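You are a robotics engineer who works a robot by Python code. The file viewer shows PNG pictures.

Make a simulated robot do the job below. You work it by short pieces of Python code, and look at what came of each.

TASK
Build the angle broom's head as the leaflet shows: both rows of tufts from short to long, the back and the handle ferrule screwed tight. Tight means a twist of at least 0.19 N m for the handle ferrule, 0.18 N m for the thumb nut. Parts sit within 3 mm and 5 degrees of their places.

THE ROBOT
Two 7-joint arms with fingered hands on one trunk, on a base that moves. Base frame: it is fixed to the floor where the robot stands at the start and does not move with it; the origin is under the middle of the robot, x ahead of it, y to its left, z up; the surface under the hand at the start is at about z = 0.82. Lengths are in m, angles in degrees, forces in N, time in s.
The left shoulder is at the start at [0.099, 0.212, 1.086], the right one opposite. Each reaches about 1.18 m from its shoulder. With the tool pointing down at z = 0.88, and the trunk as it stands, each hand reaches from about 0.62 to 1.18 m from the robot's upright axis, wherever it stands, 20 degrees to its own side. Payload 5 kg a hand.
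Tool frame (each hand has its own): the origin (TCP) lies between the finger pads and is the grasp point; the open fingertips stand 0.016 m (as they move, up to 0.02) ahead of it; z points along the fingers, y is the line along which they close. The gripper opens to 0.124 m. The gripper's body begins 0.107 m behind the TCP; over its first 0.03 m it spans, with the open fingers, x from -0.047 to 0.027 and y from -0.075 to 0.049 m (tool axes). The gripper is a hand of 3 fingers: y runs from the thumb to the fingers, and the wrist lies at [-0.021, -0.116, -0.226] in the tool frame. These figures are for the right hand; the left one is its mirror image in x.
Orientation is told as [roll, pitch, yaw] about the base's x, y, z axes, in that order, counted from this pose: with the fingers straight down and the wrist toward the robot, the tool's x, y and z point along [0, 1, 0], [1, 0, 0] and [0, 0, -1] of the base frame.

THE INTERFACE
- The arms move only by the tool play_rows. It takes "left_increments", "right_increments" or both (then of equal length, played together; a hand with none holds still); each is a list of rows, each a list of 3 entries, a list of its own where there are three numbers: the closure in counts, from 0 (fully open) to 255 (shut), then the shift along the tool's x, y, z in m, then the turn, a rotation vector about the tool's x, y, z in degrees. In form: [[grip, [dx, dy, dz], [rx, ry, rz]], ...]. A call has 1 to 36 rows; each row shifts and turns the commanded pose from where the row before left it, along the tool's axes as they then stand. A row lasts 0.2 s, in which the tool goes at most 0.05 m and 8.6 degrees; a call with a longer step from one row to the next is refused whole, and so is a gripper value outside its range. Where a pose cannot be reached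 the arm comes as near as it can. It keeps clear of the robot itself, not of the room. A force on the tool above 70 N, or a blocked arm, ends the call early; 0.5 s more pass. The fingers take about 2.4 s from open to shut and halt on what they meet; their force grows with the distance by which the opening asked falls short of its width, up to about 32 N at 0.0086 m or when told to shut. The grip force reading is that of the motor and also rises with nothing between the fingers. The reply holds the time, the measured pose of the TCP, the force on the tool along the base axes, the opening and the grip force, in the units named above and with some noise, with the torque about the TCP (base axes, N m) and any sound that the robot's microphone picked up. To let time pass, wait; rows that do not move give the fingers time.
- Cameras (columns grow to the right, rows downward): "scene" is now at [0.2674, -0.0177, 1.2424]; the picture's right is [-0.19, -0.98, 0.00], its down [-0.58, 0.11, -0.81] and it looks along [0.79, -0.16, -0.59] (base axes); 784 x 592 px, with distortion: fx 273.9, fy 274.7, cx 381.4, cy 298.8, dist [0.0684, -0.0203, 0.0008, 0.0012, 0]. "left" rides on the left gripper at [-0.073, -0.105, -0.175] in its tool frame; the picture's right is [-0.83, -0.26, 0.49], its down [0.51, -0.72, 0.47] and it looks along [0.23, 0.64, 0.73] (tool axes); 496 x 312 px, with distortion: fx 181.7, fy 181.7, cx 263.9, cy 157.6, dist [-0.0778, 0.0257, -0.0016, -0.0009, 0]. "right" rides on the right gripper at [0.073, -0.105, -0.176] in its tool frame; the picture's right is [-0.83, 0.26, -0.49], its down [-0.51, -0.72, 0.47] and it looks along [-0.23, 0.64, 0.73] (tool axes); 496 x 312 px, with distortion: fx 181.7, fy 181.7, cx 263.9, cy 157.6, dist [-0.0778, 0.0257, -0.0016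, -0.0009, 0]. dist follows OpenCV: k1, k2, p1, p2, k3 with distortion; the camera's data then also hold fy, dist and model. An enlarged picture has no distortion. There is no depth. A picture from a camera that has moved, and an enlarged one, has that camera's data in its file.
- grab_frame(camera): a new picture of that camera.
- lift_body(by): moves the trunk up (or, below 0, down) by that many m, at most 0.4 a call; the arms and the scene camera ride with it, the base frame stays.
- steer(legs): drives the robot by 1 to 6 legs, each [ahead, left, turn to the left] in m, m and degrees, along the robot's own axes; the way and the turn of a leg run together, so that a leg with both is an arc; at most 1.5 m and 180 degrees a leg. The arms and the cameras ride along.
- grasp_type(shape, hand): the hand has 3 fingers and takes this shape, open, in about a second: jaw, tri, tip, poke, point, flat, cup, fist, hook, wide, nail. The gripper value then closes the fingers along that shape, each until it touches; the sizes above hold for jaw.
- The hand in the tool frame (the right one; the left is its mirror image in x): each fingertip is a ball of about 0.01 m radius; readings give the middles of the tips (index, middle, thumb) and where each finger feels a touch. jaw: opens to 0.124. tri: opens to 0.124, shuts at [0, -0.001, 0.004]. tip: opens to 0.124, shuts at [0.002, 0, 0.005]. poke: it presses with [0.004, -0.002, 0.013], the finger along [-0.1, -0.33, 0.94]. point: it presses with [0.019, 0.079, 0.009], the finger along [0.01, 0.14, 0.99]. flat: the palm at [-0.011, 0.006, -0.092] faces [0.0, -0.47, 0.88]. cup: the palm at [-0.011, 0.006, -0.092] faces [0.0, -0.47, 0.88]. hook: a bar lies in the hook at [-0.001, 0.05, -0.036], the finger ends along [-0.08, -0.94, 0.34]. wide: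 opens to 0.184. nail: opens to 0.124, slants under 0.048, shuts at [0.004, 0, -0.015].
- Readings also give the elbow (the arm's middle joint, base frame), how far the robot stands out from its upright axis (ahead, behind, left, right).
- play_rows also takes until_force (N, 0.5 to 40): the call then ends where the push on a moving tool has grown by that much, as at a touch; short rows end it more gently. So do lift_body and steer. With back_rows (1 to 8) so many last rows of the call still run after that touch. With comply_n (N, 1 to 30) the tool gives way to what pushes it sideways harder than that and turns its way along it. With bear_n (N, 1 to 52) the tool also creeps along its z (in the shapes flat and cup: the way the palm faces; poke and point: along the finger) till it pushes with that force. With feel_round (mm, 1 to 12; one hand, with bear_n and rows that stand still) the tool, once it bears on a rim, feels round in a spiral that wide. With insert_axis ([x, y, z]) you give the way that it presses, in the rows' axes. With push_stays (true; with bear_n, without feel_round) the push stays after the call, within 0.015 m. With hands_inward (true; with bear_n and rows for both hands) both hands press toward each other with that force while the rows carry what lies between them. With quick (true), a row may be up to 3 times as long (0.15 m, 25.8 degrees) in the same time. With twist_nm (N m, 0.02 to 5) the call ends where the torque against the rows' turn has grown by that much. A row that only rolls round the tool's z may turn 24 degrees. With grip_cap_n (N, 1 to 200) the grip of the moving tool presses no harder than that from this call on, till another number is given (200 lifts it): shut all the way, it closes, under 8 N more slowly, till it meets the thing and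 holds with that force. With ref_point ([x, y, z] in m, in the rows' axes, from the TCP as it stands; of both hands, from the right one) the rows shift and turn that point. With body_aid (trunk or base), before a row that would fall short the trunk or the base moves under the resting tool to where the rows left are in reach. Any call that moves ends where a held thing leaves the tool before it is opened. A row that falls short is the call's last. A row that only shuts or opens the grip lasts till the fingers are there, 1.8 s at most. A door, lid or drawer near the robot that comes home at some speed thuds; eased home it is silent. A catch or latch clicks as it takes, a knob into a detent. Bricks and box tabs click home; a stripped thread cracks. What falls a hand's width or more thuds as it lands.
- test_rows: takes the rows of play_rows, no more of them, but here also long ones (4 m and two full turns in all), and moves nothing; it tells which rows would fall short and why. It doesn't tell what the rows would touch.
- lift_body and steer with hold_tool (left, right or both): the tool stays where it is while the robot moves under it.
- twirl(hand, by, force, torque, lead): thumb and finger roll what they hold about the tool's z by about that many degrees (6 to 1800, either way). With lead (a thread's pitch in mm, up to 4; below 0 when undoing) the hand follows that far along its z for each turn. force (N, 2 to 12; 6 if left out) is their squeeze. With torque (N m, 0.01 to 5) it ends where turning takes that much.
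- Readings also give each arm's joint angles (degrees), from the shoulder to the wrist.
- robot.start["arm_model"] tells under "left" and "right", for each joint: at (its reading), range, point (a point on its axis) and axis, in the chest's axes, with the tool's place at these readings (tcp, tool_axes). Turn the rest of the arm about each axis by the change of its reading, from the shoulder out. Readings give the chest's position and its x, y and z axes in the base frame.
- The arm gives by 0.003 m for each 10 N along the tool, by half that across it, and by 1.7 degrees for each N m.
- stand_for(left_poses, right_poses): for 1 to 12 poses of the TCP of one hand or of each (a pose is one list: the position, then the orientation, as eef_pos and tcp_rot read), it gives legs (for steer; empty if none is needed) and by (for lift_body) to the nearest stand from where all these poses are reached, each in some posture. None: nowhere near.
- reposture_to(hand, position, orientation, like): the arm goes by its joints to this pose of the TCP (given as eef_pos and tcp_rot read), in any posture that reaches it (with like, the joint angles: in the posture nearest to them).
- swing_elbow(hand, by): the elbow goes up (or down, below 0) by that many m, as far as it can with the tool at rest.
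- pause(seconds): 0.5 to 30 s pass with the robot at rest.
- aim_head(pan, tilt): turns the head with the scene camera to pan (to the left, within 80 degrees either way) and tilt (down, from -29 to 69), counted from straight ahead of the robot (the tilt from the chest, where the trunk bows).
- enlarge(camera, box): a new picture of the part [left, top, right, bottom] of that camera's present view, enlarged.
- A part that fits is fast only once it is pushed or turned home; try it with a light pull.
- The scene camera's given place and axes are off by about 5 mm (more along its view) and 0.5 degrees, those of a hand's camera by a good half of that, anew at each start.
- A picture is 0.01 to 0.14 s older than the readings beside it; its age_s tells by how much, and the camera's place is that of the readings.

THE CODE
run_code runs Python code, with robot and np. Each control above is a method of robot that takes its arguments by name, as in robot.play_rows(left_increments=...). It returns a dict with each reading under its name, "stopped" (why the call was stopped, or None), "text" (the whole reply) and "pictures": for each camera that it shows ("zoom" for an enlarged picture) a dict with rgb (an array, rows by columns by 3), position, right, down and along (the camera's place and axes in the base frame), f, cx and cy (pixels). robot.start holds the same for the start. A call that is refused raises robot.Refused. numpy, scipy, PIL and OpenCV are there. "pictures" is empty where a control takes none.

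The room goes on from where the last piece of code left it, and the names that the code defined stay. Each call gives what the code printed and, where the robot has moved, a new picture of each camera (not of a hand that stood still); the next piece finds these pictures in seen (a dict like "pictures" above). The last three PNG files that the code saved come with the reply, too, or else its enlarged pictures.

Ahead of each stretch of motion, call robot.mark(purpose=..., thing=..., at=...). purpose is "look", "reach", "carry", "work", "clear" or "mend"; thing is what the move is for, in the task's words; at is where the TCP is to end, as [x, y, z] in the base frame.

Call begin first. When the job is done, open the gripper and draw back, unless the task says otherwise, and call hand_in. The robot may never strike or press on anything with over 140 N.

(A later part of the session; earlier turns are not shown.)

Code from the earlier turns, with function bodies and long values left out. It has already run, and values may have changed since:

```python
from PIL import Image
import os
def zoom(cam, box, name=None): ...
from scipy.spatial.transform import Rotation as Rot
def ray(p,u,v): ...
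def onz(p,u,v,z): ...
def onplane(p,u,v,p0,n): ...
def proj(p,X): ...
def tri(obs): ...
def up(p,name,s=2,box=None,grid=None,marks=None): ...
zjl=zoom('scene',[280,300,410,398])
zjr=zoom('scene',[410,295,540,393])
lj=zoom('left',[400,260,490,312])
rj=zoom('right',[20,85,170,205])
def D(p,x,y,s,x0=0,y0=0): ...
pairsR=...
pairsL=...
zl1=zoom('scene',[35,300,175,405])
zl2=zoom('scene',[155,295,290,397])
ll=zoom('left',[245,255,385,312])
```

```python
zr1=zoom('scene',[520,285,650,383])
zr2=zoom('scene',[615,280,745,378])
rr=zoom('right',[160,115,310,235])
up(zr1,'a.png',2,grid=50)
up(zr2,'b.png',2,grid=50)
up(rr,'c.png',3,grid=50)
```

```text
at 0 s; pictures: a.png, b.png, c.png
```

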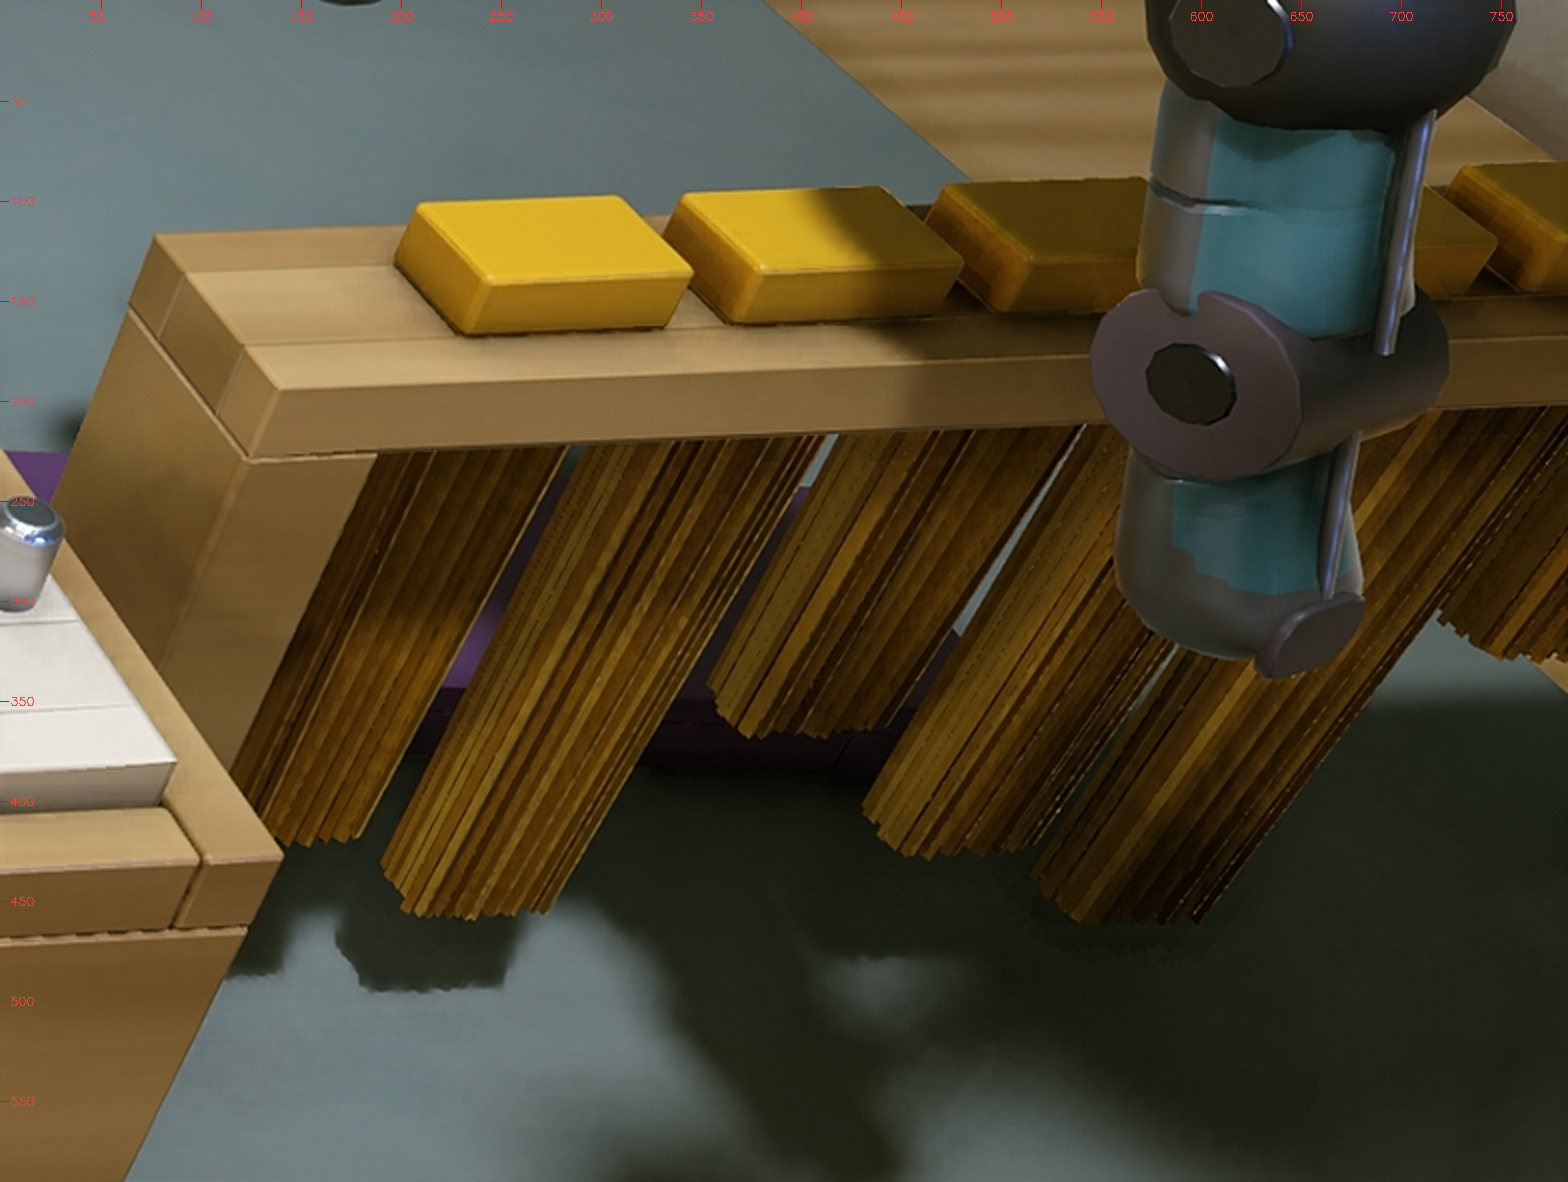

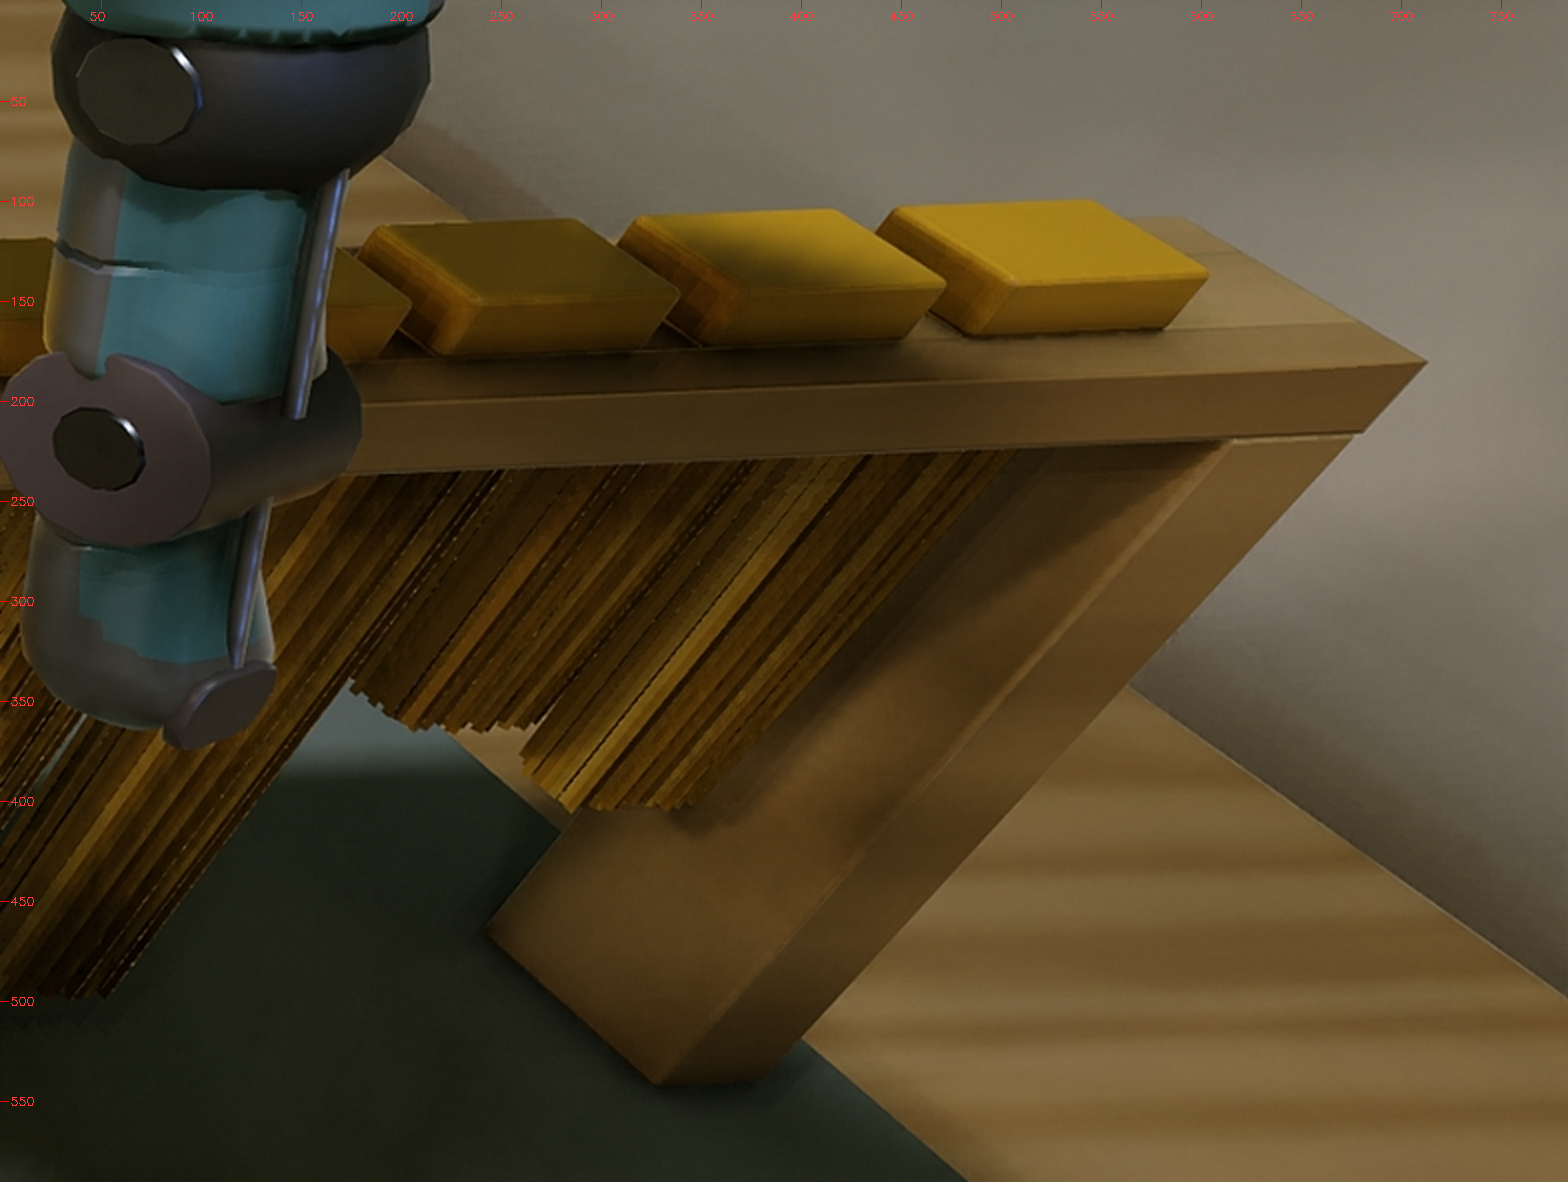

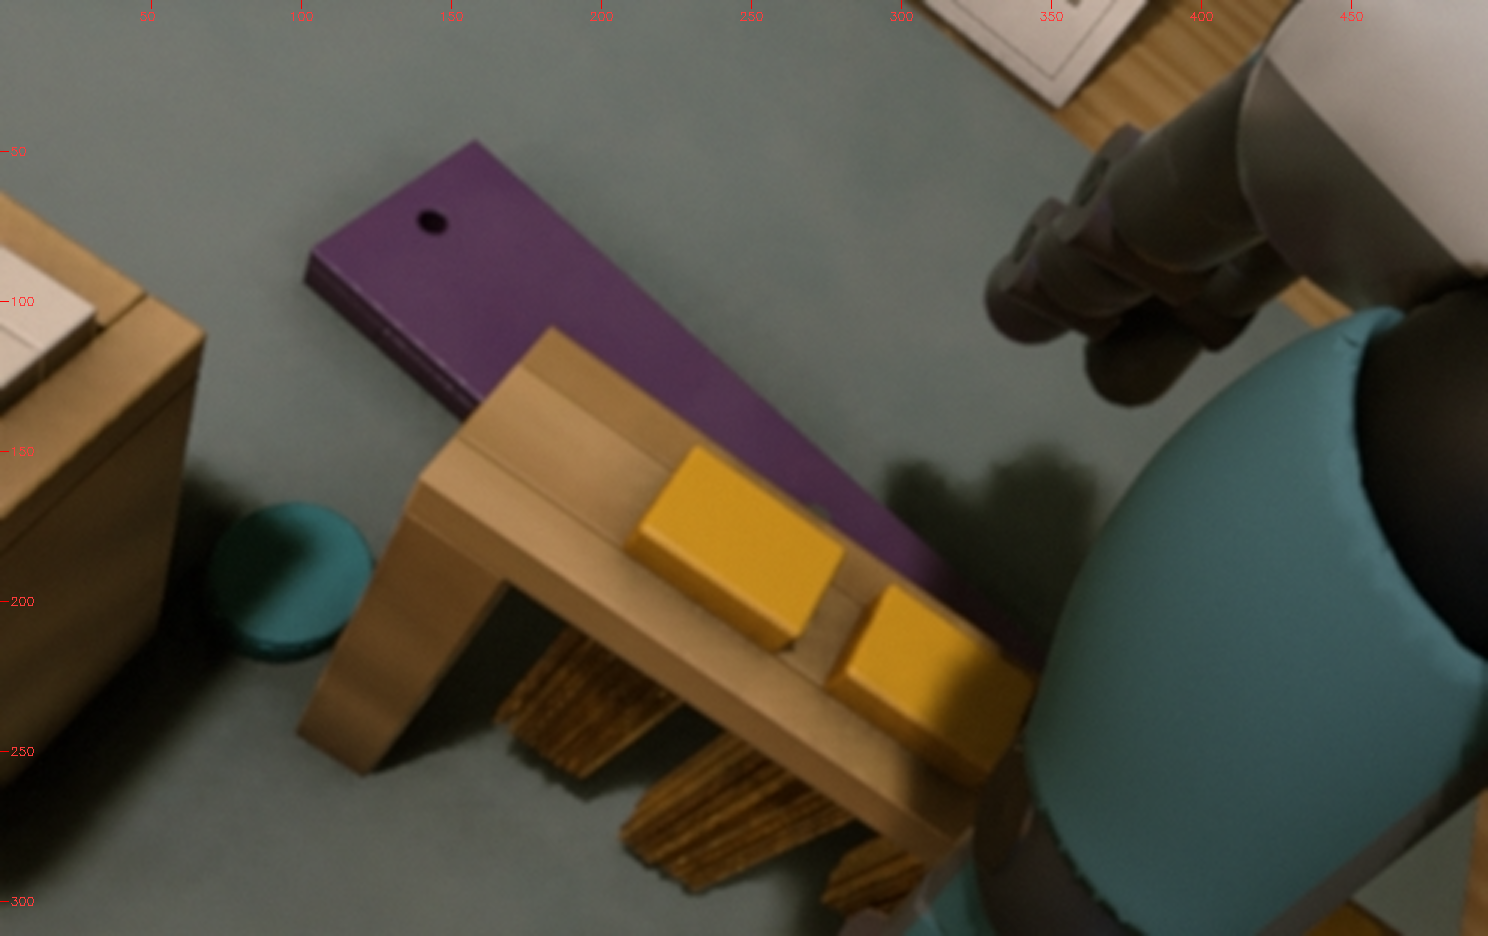

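```python
R0=np.array([[0,1,0],[1,0,0],[0,0,-1.]]).T  # columns: tool axes in base
def rotm(rpy): return Rot.from_euler('xyz',rpy,degrees=True).as_matrix()@R0
def rpy_of(R): return Rot.from_matrix(R@R0.T).as_euler('xyz',degrees=True)
def pose(r,h): return np.array(r[h+'_eef_pos'],float), rotm(r[h+'_tcp_rot'])
def tips(r,h):
    p,R=pose(r,h); return p+np.array(r[h+'_fingertips'])@R.T
S0=robot.start
zf1=zoom('scene',[530,225,660,350])
zf2=zoom('scene',[85,10,215,108])
up(zf1,'a.png',2,grid=50,marks=proj(zf1,tips(S0,'right')))
up(zf2,'b.png',2,grid=50,marks=proj(zf2,tips(S0,'left')))
lf=zoom('left',[200,115,340,290])
rf=zoom('right',[200,115,340,290])
def side(ps,name,s=2,marks=None):
    ims=[]
    for i,p in enumerate(ps):
        up(p,'_t.png',s,grid=50,marks=None if marks is None else marks[i]); ims.append(np.array(Image.open('_t.png')))
    os.remove('_t.png')
    Image.fromarray(np.vstack(ims)).save(name)
side([lf,rf],'c.png',2,[proj(lf,tips(S0,'left')),proj(rf,tips(S0,'right'))])
print(zf1['f'],zf2['f'],lf['f'])
```

```text
1328.0 1728.7 310.0
at 0 s; pictures: a.png, b.png, c.png
```

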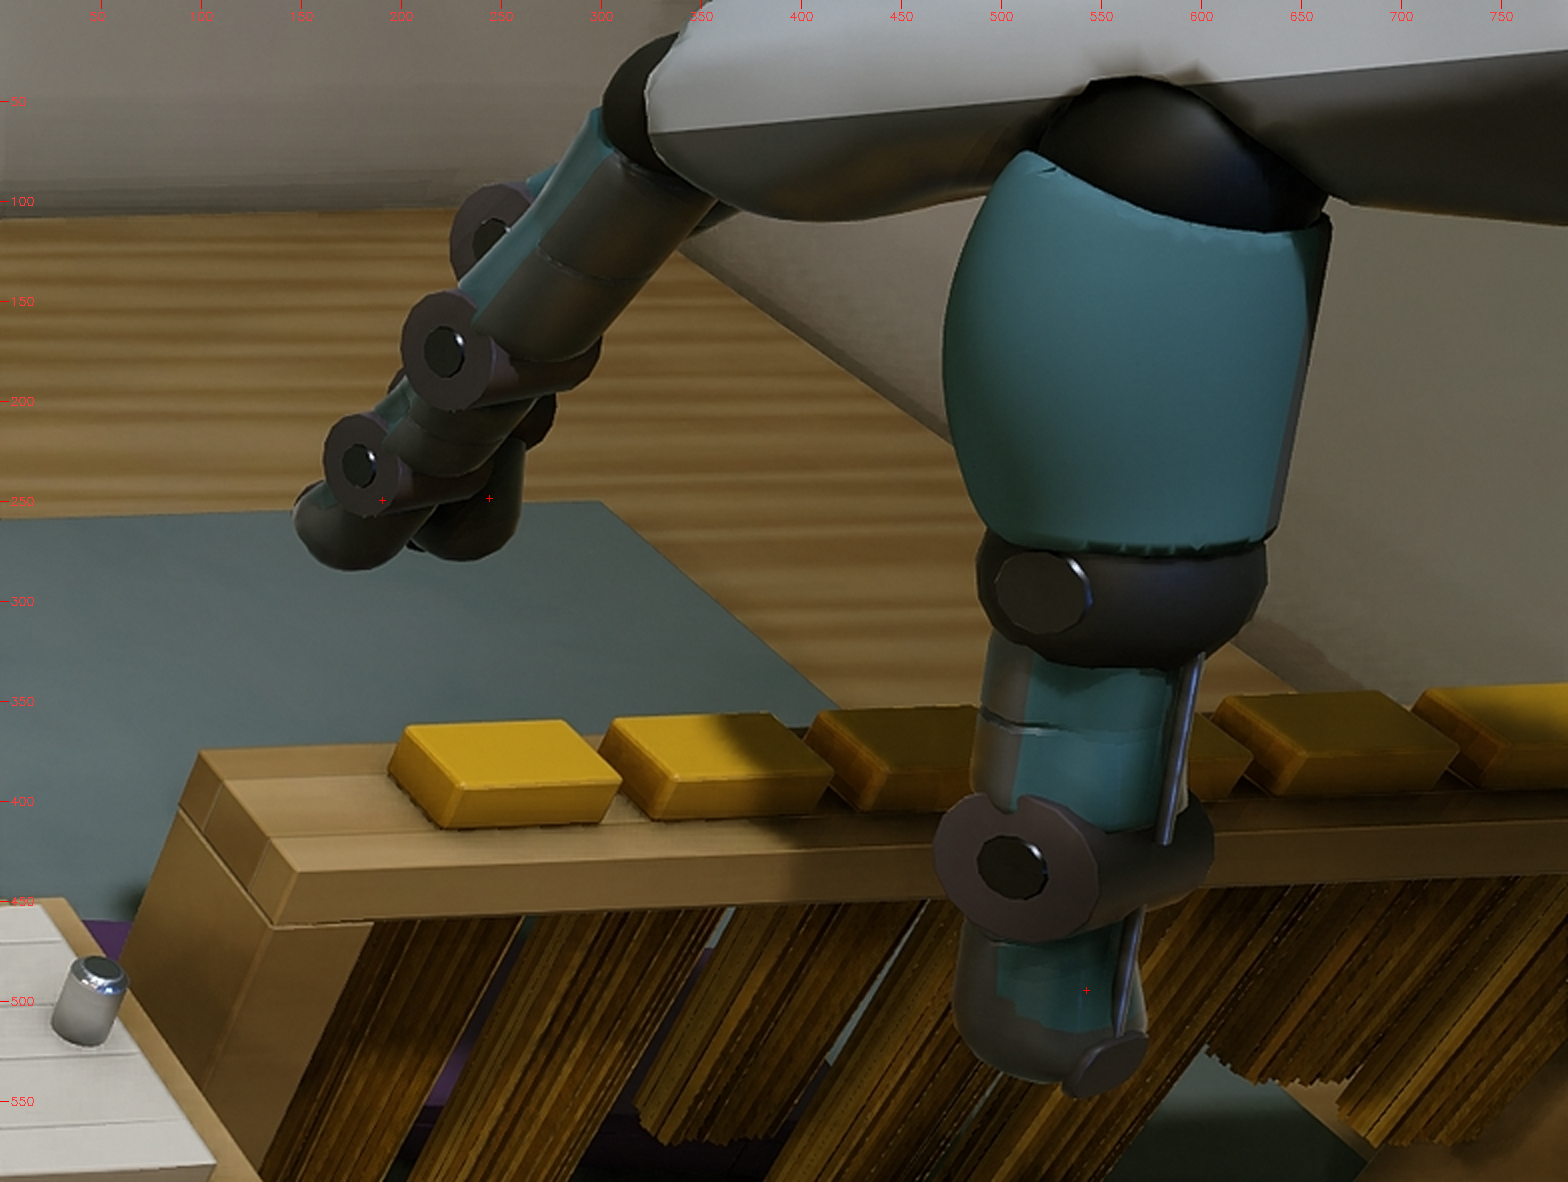

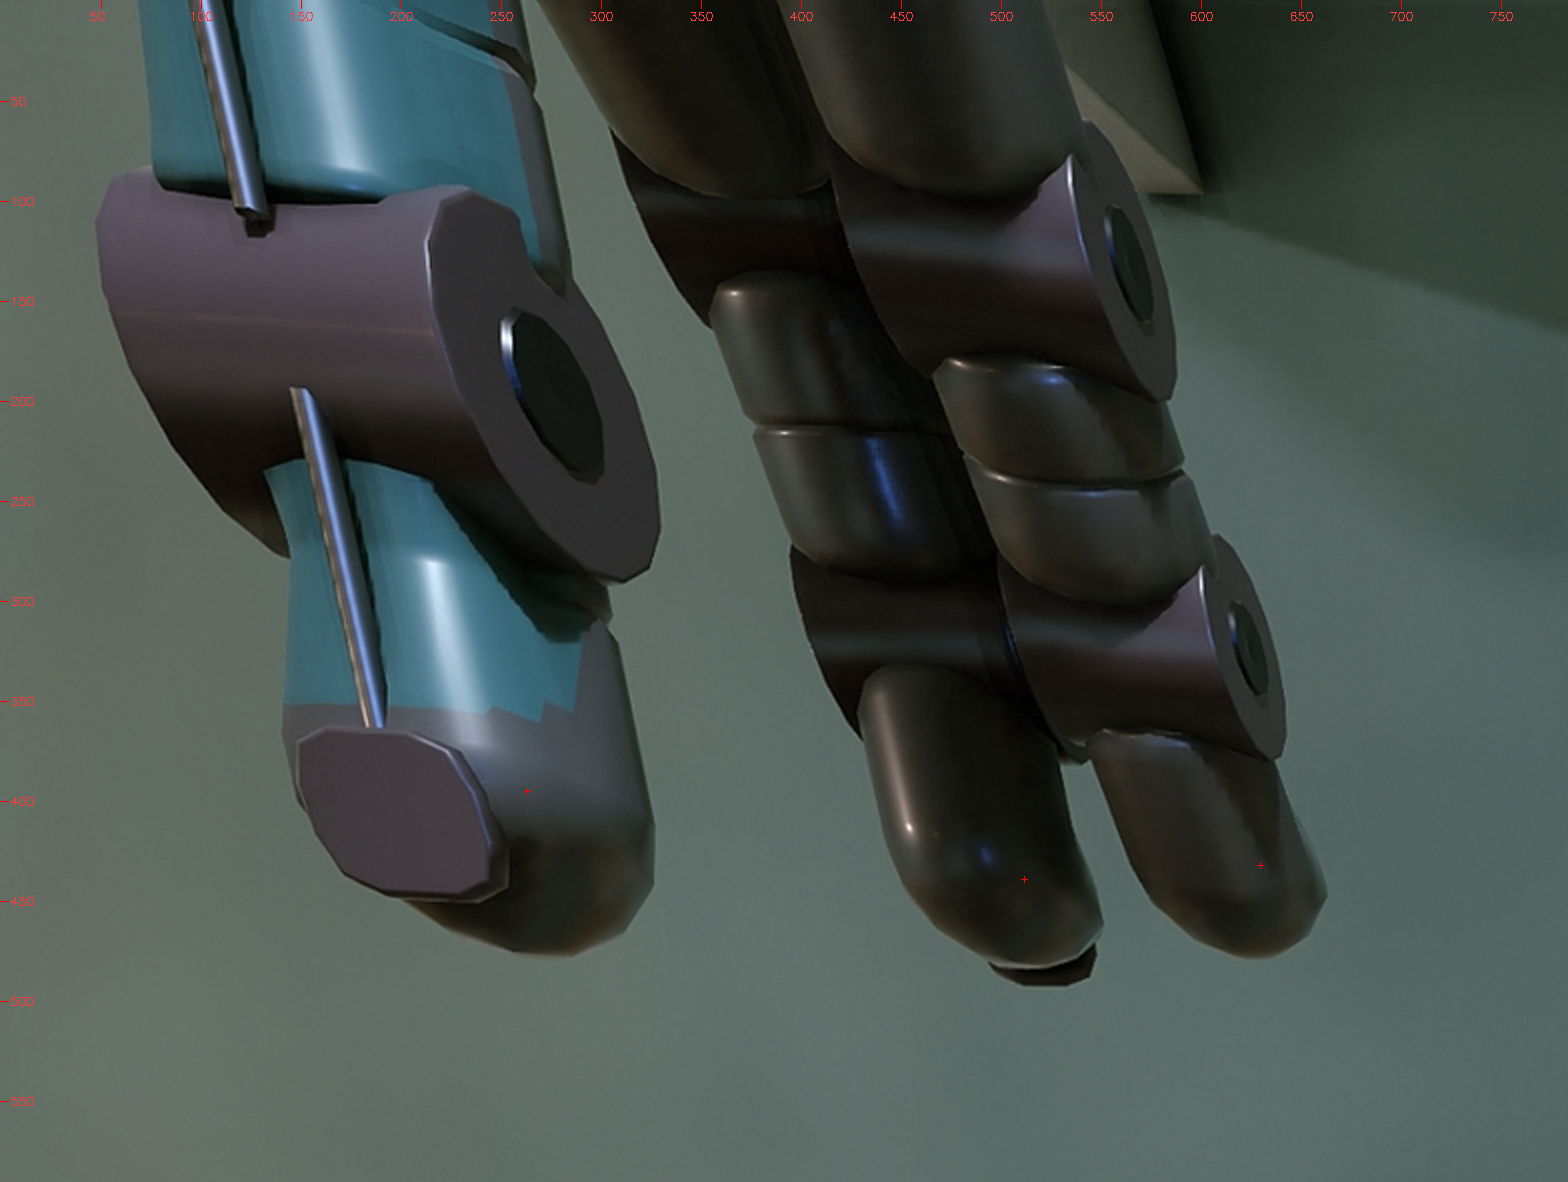

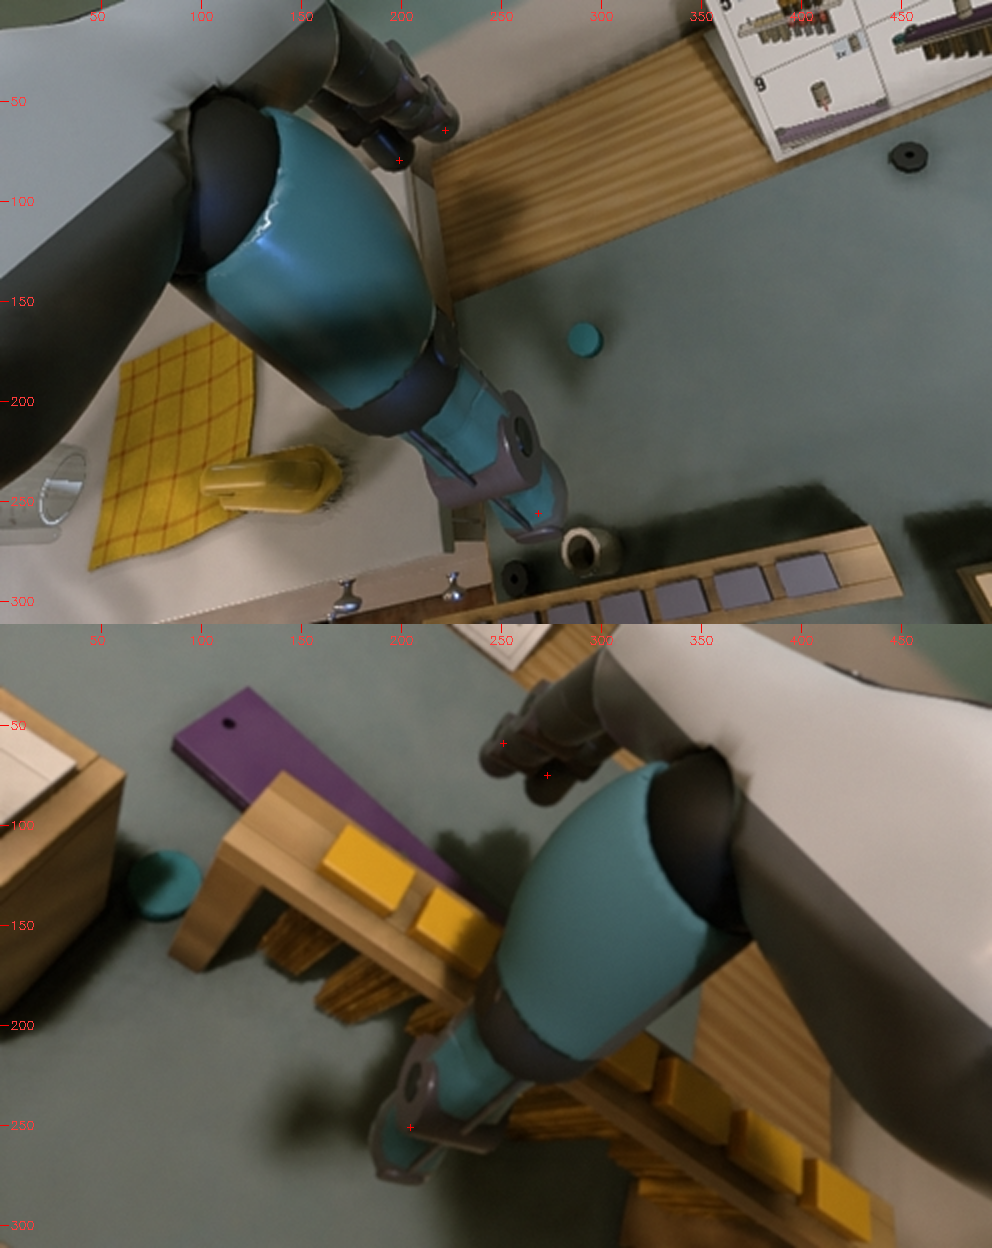

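```python
from scipy.optimize import least_squares
OBS=[]   # (cam, pic, u, v, name, sigma_px)
KNOWN={} # name -> (xyz, sigma)
PLANES={} # name -> list of names at the same height
def ob(cam,p,name,x,y,s,x0=0,y0=0,sig=None):
    _,u,v=D(p,x,y,s,x0,y0); OBS.append((cam,p,u,v,name,sig if sig else 1.0))
CAL={c:np.zeros(6) for c in ['scene','left','right']}
def corr(p,c):
    d=CAL[c] if isinstance(c,str) else c
    R=np.stack([p['right'],p['down'],p['along']],1).astype(float)
    U,_,Vt=np.linalg.svd(R); R=U@Vt
    q=dict(p); q['position']=np.array(p['position'])+R@d[:3]
    R2=R@Rot.from_rotvec(d[3:]).as_matrix()
    q['right'],q['down'],q['along']=R2.T
    return q
PT={}
def ba(verbose=True):
    names=sorted({o[4] for o in OBS})
    cnt={n:len({tuple(np.round(o[1]['position'],2)) for o in OBS if o[4]==n}) for n in names}
    inpl={n:k for k,v in PLANES.items() for n in v}
    names=[n for n in names if cnt[n]>1 or n in KNOWN]
    idx={n:i for i,n in enumerate(names)}
    X0=[]
    for n in names:
        if n in KNOWN: X0.append(KNOWN[n][0])
        else: X0.append(tri([(corr(o[1],o[0]),o[2],o[3]) for o in OBS if o[4]==n])[0])
    cams=['scene','left','right']
    obs=[o for o in OBS if o[4] in idx]
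    groups={}
    for o in obs: groups.setdefault(id(o[1]),[]).append(o)
    def res(x,detail=False):
        X=x[18:].reshape(-1,3); r=[]; det=[]
        for g in groups.values():
            c=g[0][0]; q=corr(g[0][1],x[6*cams.index(c):6*cams.index(c)+6])
            uv=proj(q,X[[idx[o[4]] for o in g]])
            e=(uv-np.array([[o[2],o[3]] for o in g]))/np.array([[o[5]] for o in g]); r.append(e.ravel())
            det+=[(o[0],o[4],ee) for o,ee in zip(g,e)]
        if detail: return det
        r.append(x[0:6]/np.array([.004,.004,.006,.007,.007,.007]))
        for k in (6,12): r.append(x[k:k+6]/np.array([.0025,.0025,.003,.0045,.0045,.0045]))
        for n,(P,s) in KNOWN.items():
            if n in idx: r.append((X[idx[n]]-P)/s)
        for k,v in PLANES.items():
            z=np.array([X[idx[n],2] for n in v if n in idx])
            if len(z)>1: r.append((z-z.mean())/0.0002)
        return np.concatenate(r)
    x0=np.concatenate([CAL[c] for c in cams]+[np.ravel(X0)])
    s=least_squares(res,x0,x_scale=1e-3,loss='soft_l1',f_scale=2)
    cov=np.linalg.inv(s.jac.T@s.jac); sd=np.sqrt(np.diag(cov))
    for i,c in enumerate(cams):
        CAL[c]=s.x[6*i:6*i+6]; print(c,np.round(CAL[c][:3]*1e3,1),np.round(np.degrees(CAL[c][3:]),2),'sd',np.round(sd[6*i:6*i+3]*1e3,1),np.round(np.degrees(sd[6*i+3:6*i+6]),2))
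    for n in names:
        PT[n]=s.x[18+3*idx[n]:21+3*idx[n]]
        if verbose: print(n,PT[n],np.round(sd[18+3*idx[n]:21+3*idx[n]]*1e3,1))
    print('big:',[(c,n,np.round(e,1)) for c,n,e in res(s.x,True) if np.abs(e).max()>2], 'rms',np.sqrt(np.mean(s.fun**2)))
for k,(a,b) in pairsR.items():
    ob('scene',zjr,'R '+k,*a,2); ob('right',rj,'R '+k,*b,3)
for k,(a,b) in pairsL.items():
    ob('scene',zjl,'L '+k,*a,2); ob('left',lj,'L '+k,*b,1)
PLANES['block']=['R '+k for k in pairsR if 'top' not in k]+['L '+k for k in pairsL if 'top' not in k]
PLANES['stud']=['R stud top','L stud top']; PLANES['peg']=['R peg top','L peg top']
for n,a,pa,b in [('LR nl',(18,421),zl1,(66,767)),('LR fl',(236,248),zl1,(49,596)),('LR nr',(1268,378),zl2,(1457,521)),('LR fr',(1331,217),zl2,(1361,317))]:
    ob('scene',pa,n,*a,2); ob('left',ll,n,*b,3)
for n,a,b in [('RR nl',(279,389),(420,478)),('RR fl',(156,235),(552,326))]:
    ob('scene',zr1,n,*a,2); ob('right',rr,n,*b,3)
PLANES['rack']=['LR nl','LR fl','LR nr','LR fr','RR nl','RR fl']
for h in ['left','right']:
    for n,P in zip(['i','m','t'],tips(S0,h)): KNOWN[h+n+'0']=(P,0.0006)
ob('scene',zf1,'righti0',356,512,2,sig=2.5); ob('scene',zf1,'rightm0',464,503,2,sig=2.5); ob('scene',zf1,'rightt0',1040,1005,2,sig=5)
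ob('scene',zf2,'lefti0',1225,860,2,sig=6); ob('scene',zf2,'leftm0',1000,870,2,sig=6)
ob('left',lf,'lefti0',440,122,2,sig=1.2); ob('left',lf,'leftm0',392,149,2,sig=1.2); ob('left',lf,'leftt0',535,505,2,sig=3)
ob('right',rf,'righti0',501,133,2,sig=1.2); ob('right',rf,'rightm0',545,161,2,sig=1.2); ob('right',rf,'rightt0',402,521,2,sig=3)
ba()
zs=zoom('scene',[325,215,495,310]); lq=zoom('left',[325,115,425,185]); rq=zoom('right',[145,15,305,140])
up(zs,'a.png',2,grid=50); up(lq,'b.png',3,grid=50); up(rq,'c.png',3,grid=50)
```

```text
scene [ 3.2 -1.2 -0.2] [-0.08  0.15 -0.32] sd [1.8 1.6 0.9] [0.19 0.16 0.07]
left [1.5 2.7 0.1] [-0.18  0.12  0.26] sd [1.  1.1 1.5] [0.2  0.15 0.12]
right [ 1.4 -3.8 -1.7] [ 0.08 -0.09 -0.04] sd [1.  1.1 1.4] [0.21 0.2  0.15]
L F1 far left [ 0.5702 -0.0134  0.9697] [1.1 0.9 1.1]
L F1 far right [ 0.5673 -0.038   0.9696] [1.  0.9 1.1]
L F1 near left [ 0.5569 -0.0115  0.9696] [1.  0.9 1.1]
L N1 far left [ 0.5453 -0.01    0.9696] [1.  0.9 1.1]
L N1 near left [ 0.532  -0.0083  0.9696] [1.  1.  1.1]
L far corner [0.5859 0.04   0.9697] [1.1 0.9 1.1]
L peg top [0.5572 0.0366 0.9822] [1.  0.9 1.1]
L stud top [0.5534 0.0059 1.0008] [1.  0.9 1.1]
LR fl [0.6679 0.3788 0.9698] [1.5 1.5 1. ]
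LR fr [0.6298 0.0802 0.9698] [1.1 0.9 1. ]
LR nl [0.636  0.3822 0.9698] [1.5 1.5 1. ]
LR nr [0.5981 0.0842 0.9697] [1.1 0.9 1. ]
R F6 far left [ 0.5504 -0.1683  0.9696] [1.  0.8 1.1]
R F6 near left [ 0.5371 -0.1665  0.9696] [0.9 0.9 1.1]
R F7 far left [ 0.5464 -0.1993  0.9696] [0.9 0.9 1.1]
R F7 far right [ 0.5433 -0.2239  0.9697] [0.9 0.9 1.1]
R F7 near left [ 0.533  -0.1974  0.9696] [0.9 0.9 1.1]
R N7 far left [ 0.5215 -0.1961  0.9696] [0.9 0.9 1.1]
R N7 far right [ 0.5182 -0.2206  0.9697] [0.9 0.9 1.1]
R N7 near left [ 0.5081 -0.1943  0.9696] [0.9 0.9 1.1]
R N7 near right [ 0.505  -0.2188  0.9696] [0.9 0.9 1.1]
R far corner [ 0.5448 -0.2794  0.9697] [0.9 0.9 1.1]
R near corner [ 0.4893 -0.2724  0.9696] [0.8 1.  1.1]
R peg top [ 0.5181 -0.2687  0.9821] [0.9 0.9 1.1]
R stud top [ 0.522  -0.2379  1.0009] [0.9 0.9 1.1]
RR fl [ 0.5767 -0.3295  0.9698] [1.  0.9 1. ]
RR nl [ 0.5448 -0.3252  0.9698] [0.9 0.9 1. ]
lefti0 [0.798  0.1434 1.2509] [0.6 0.5 0.5]
leftm0 [0.7989 0.1683 1.2499] [0.6 0.5 0.5]
leftt0 [0.654  0.1515 1.2532] [0.6 0.6 0.6]
righti0 [ 0.6335 -0.4002  0.9749] [0.6 0.5 0.5]
rightm0 [ 0.6338 -0.4245  0.973 ] [0.6 0.5 0.6]
rightt0 [ 0.4897 -0.4091  0.9755] [0.6 0.6 0.6]
big: [] rms 0.37141960217290687
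at 0 s; pictures: a.png, b.png, c.png
```

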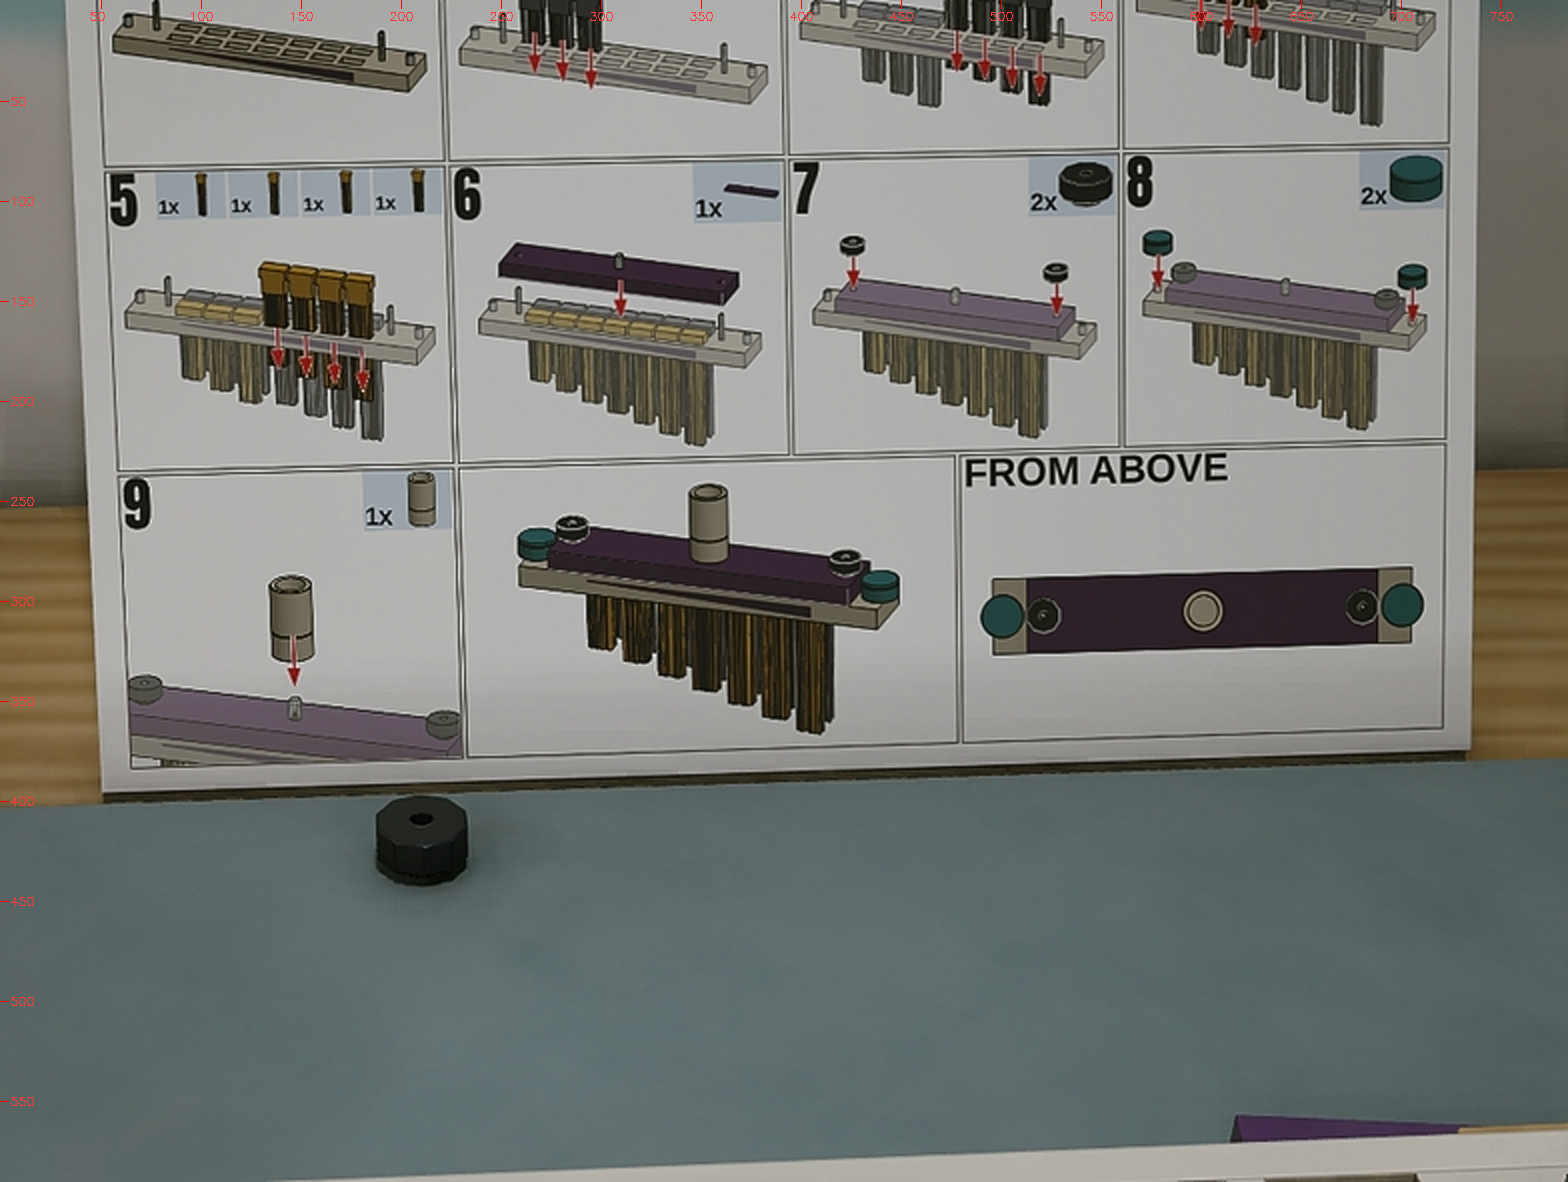

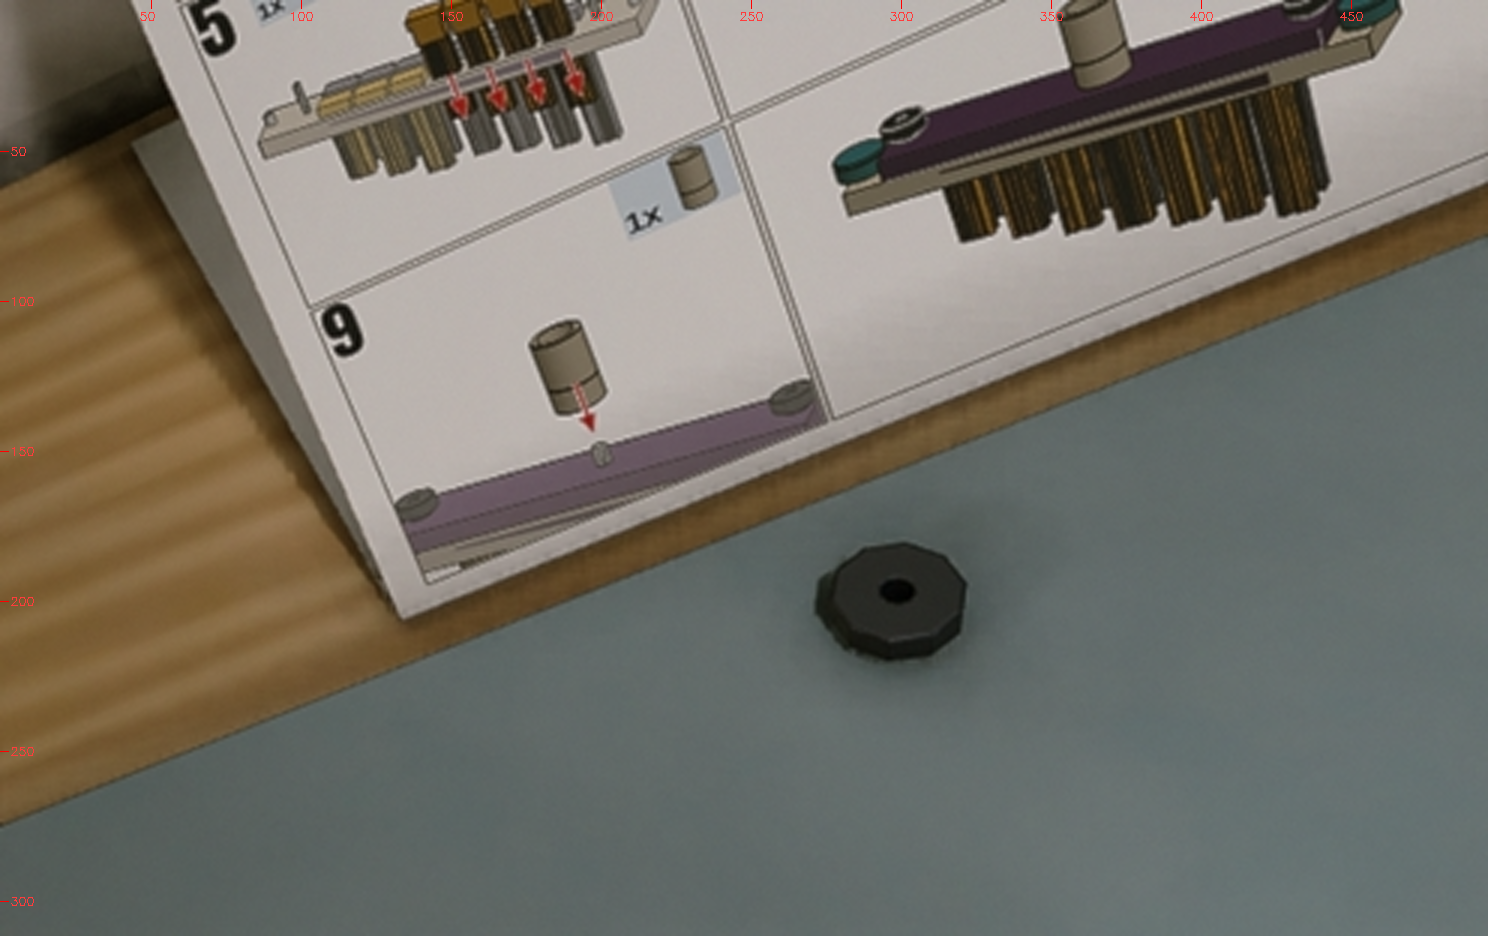

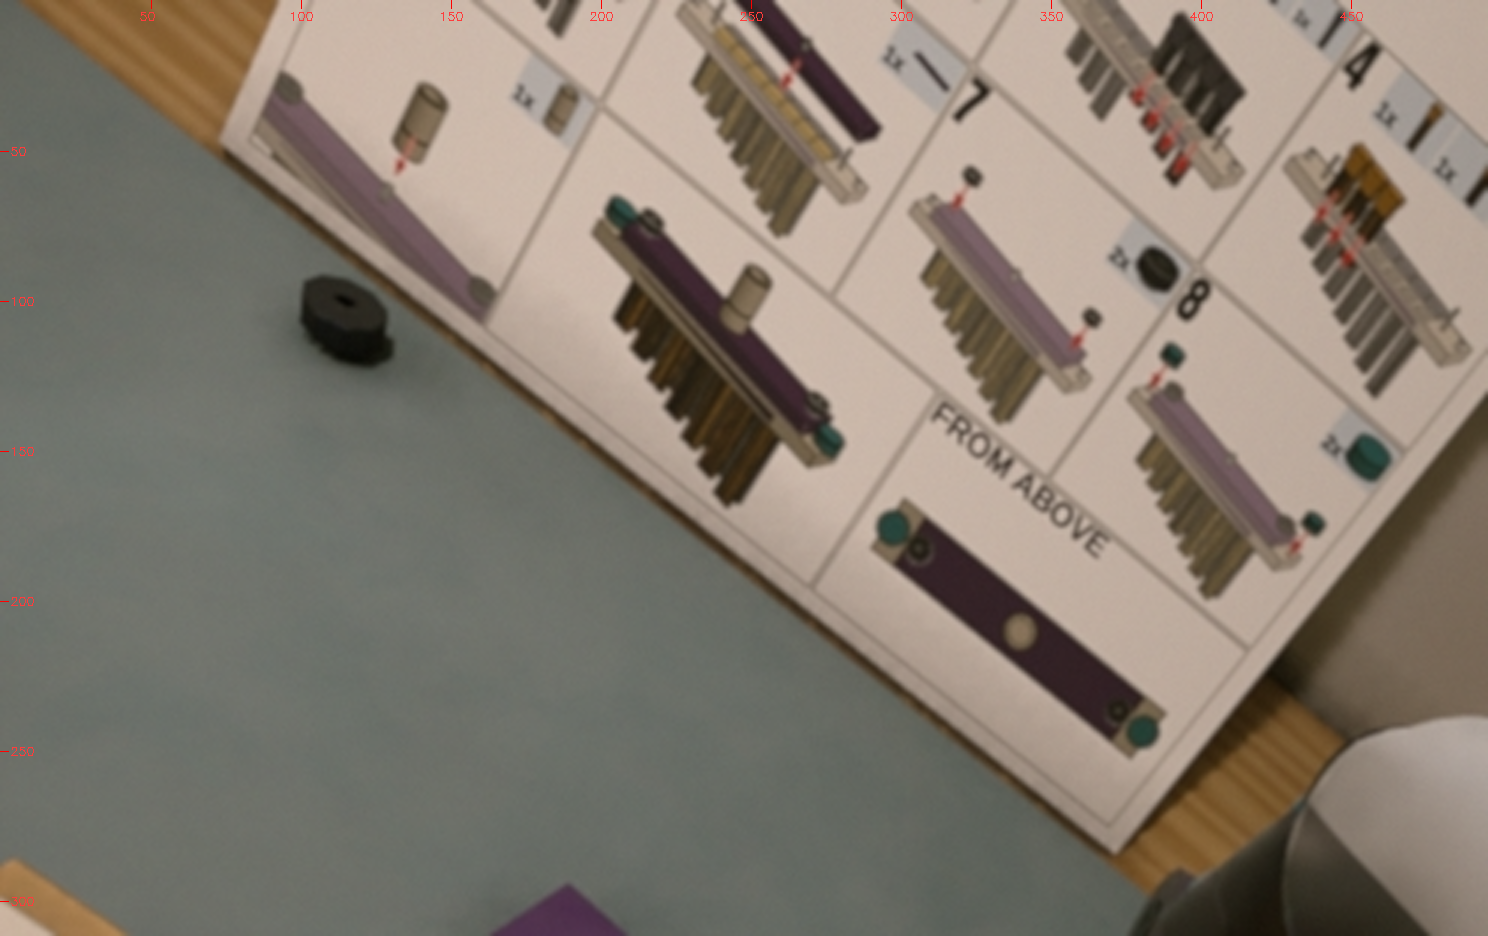

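```python
for n,a,b,c in [('nut1',(421.5,819),(897,591),(344.5,299.5)),('leaf bl',(103,792),(403,618),(220,144))]:
    ob('scene',zs,n,*a,2); ob('left',lq,n,*b,3); ob('right',rq,n,*c,3)
ob('scene',zs,'leaf br',1471,750,2); ob('right',rq,'leaf br',1116,852,3)
ob('scene',zs,'leaf f',1203,610,2); ob('right',rq,'leaf f',1020,631,3)
ob('scene',zs,'leaf 9',131,768,2); ob('left',lq,'leaf 9',427,583,3)
ob('scene',zs,'back fl',1236,1115,2,sig=1.5); ob('right',rq,'back fl',568,883,3,sig=1.5); ob('right',rr,'back fl',476,140,3,sig=1.5)
ob('scene',zr1,'RR foot',0,0,2); OBS.pop()
ob('scene',zl2,'bump1',859,122,2,sig=1.5); ob('left',lf,'bump1',584,339,2)
ba(False)
for n in ['nut1','leaf bl','leaf br','back fl','bump1','L stud top','R stud top','L peg top','R peg top','LR nl','LR nr','RR nl']: print(n,PT[n])
ZB=np.mean([PT[n][2] for n in PLANES['block']])
a=PT['L stud top'][:2]-PT['R stud top'][:2]; a/=np.linalg.norm(a)
U=np.array([a[0],a[1],0]); V=np.array([a[1],-a[0],0]); C=(PT['L stud top']+PT['R stud top'])/2; C[2]=ZB
YAW=np.degrees(np.arctan2(V[1],V[0])); print('C',C,'yaw',YAW)
def loc(P): P=np.array(P)-C; return np.array([P@V,P@U,P[2]])*1e3
def W(v,u,z): return C+(v*V+u*U+np.array([0,0,z]))*1e-3
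def Z(p,cam,x,y,s,z): _,u,v=D(p,x,y,s); return onz(corr(p,cam),u,v,ZB+z*1e-3)
def Vp(p,cam,x,y,s,v0): _,u,v=D(p,x,y,s); return onplane(corr(p,cam),u,v,W(v0,0,0),V)
for n in sorted(PT):
    if not n.startswith(('left','right')): print(n,np.round(loc(PT[n]),1))
print('RR nr',loc(Z(zr2,'scene',1427,362,2,0)),'RR fr',loc(Z(zr2,'scene',1186,217,2,0)))
```

```text
scene [ 4.3 -1.5 -0.1] [-0.12  0.06 -0.32] sd [1.6 1.4 0.9] [0.15 0.14 0.07]
left [ 1.4  3.1 -1.3] [-0.06  0.11  0.23] sd [1.  1.1 1.2] [0.17 0.15 0.12]
right [ 1.6 -3.7 -1.6] [ 0.09 -0.17 -0.06] sd [0.9 0.9 1.3] [0.15 0.16 0.13]
big: [] rms 0.3648783794089842
nut1 [ 0.8592 -0.1103  0.8457]
leaf bl [ 0.9236 -0.0236  0.8236]
leaf br [ 0.8683 -0.4405  0.8249]
back fl [ 0.6948 -0.2825  0.8464]
bump1 [0.8427 0.2228 0.8459]
L stud top [0.5529 0.0053 1.0011]
R stud top [ 0.5218 -0.2381  1.0011]
L peg top [0.5568 0.0361 0.9824]
R peg top [ 0.5179 -0.2688  0.9824]
LR nl [0.6358 0.3822 0.9699]
LR nr [0.5978 0.0837 0.9698]
RR nl [ 0.5446 -0.3252  0.9699]
C [ 0.5374 -0.1164  0.9699] yaw -7.2995860416433604
L F1 far left [ 19.2 105.8   0.1]
L F1 far right [19.3 81.  -0. ]
L F1 near left [  5.7 105.9  -0. ]
L N1 far left [ -6. 106.   0.]
L N1 near left [-19.4 106.   -0. ]
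L far corner [ 28.  160.7   0. ]
L peg top [ -0.  153.7  12.5]
L stud top [ -0.  122.7  31.2]
LR fl [ 66.4 507.8  -0. ]
LR fr [ 66.5 206.3  -0.1]
LR nl [ 34.3 507.1  -0.1]
LR nr [ 34.5 206.2  -0.1]
R F6 far left [ 19.2 -50.1   0. ]
R F6 near left [  5.8 -50.   -0. ]
R F7 far left [ 19.2 -81.3   0. ]
R F7 far right [  19.2 -106.     0.1]
R F7 near left [  5.7 -81.1  -0.1]
R N7 far left [ -5.9 -81.3   0. ]
R N7 far right [  -6.  -106.     0.1]
R N7 near left [-19.4 -81.3  -0. ]
R N7 near right [ -19.3 -105.9   -0. ]
R far corner [  27.8 -160.8    0. ]
R near corner [ -28.  -161.    -0.1]
R peg top [   0.1 -153.6   12.4]
R stud top [   0.  -122.7   31.2]
RR fl [  65.9 -206.3   -0. ]
RR nl [  33.7 -206.2   -0.1]
back fl [ 177.3 -144.8 -123.6]
bump1 [ 259.8  375.3 -124. ]
leaf 9 [ 374.5  132.5 -139.9]
leaf bl [ 371.3  141.2 -146.3]
leaf br [ 369.4 -279.4 -145.1]
leaf f [ 392.3 -195.2 -106.1]
nut1 [ 318.4   46.9 -124.3]
RR nr [  34.0935 -508.3973    0.    ] RR fr [  66.0843 -509.1006    0.    ]
at 0 s; pictures: none, as the robot has not moved
```

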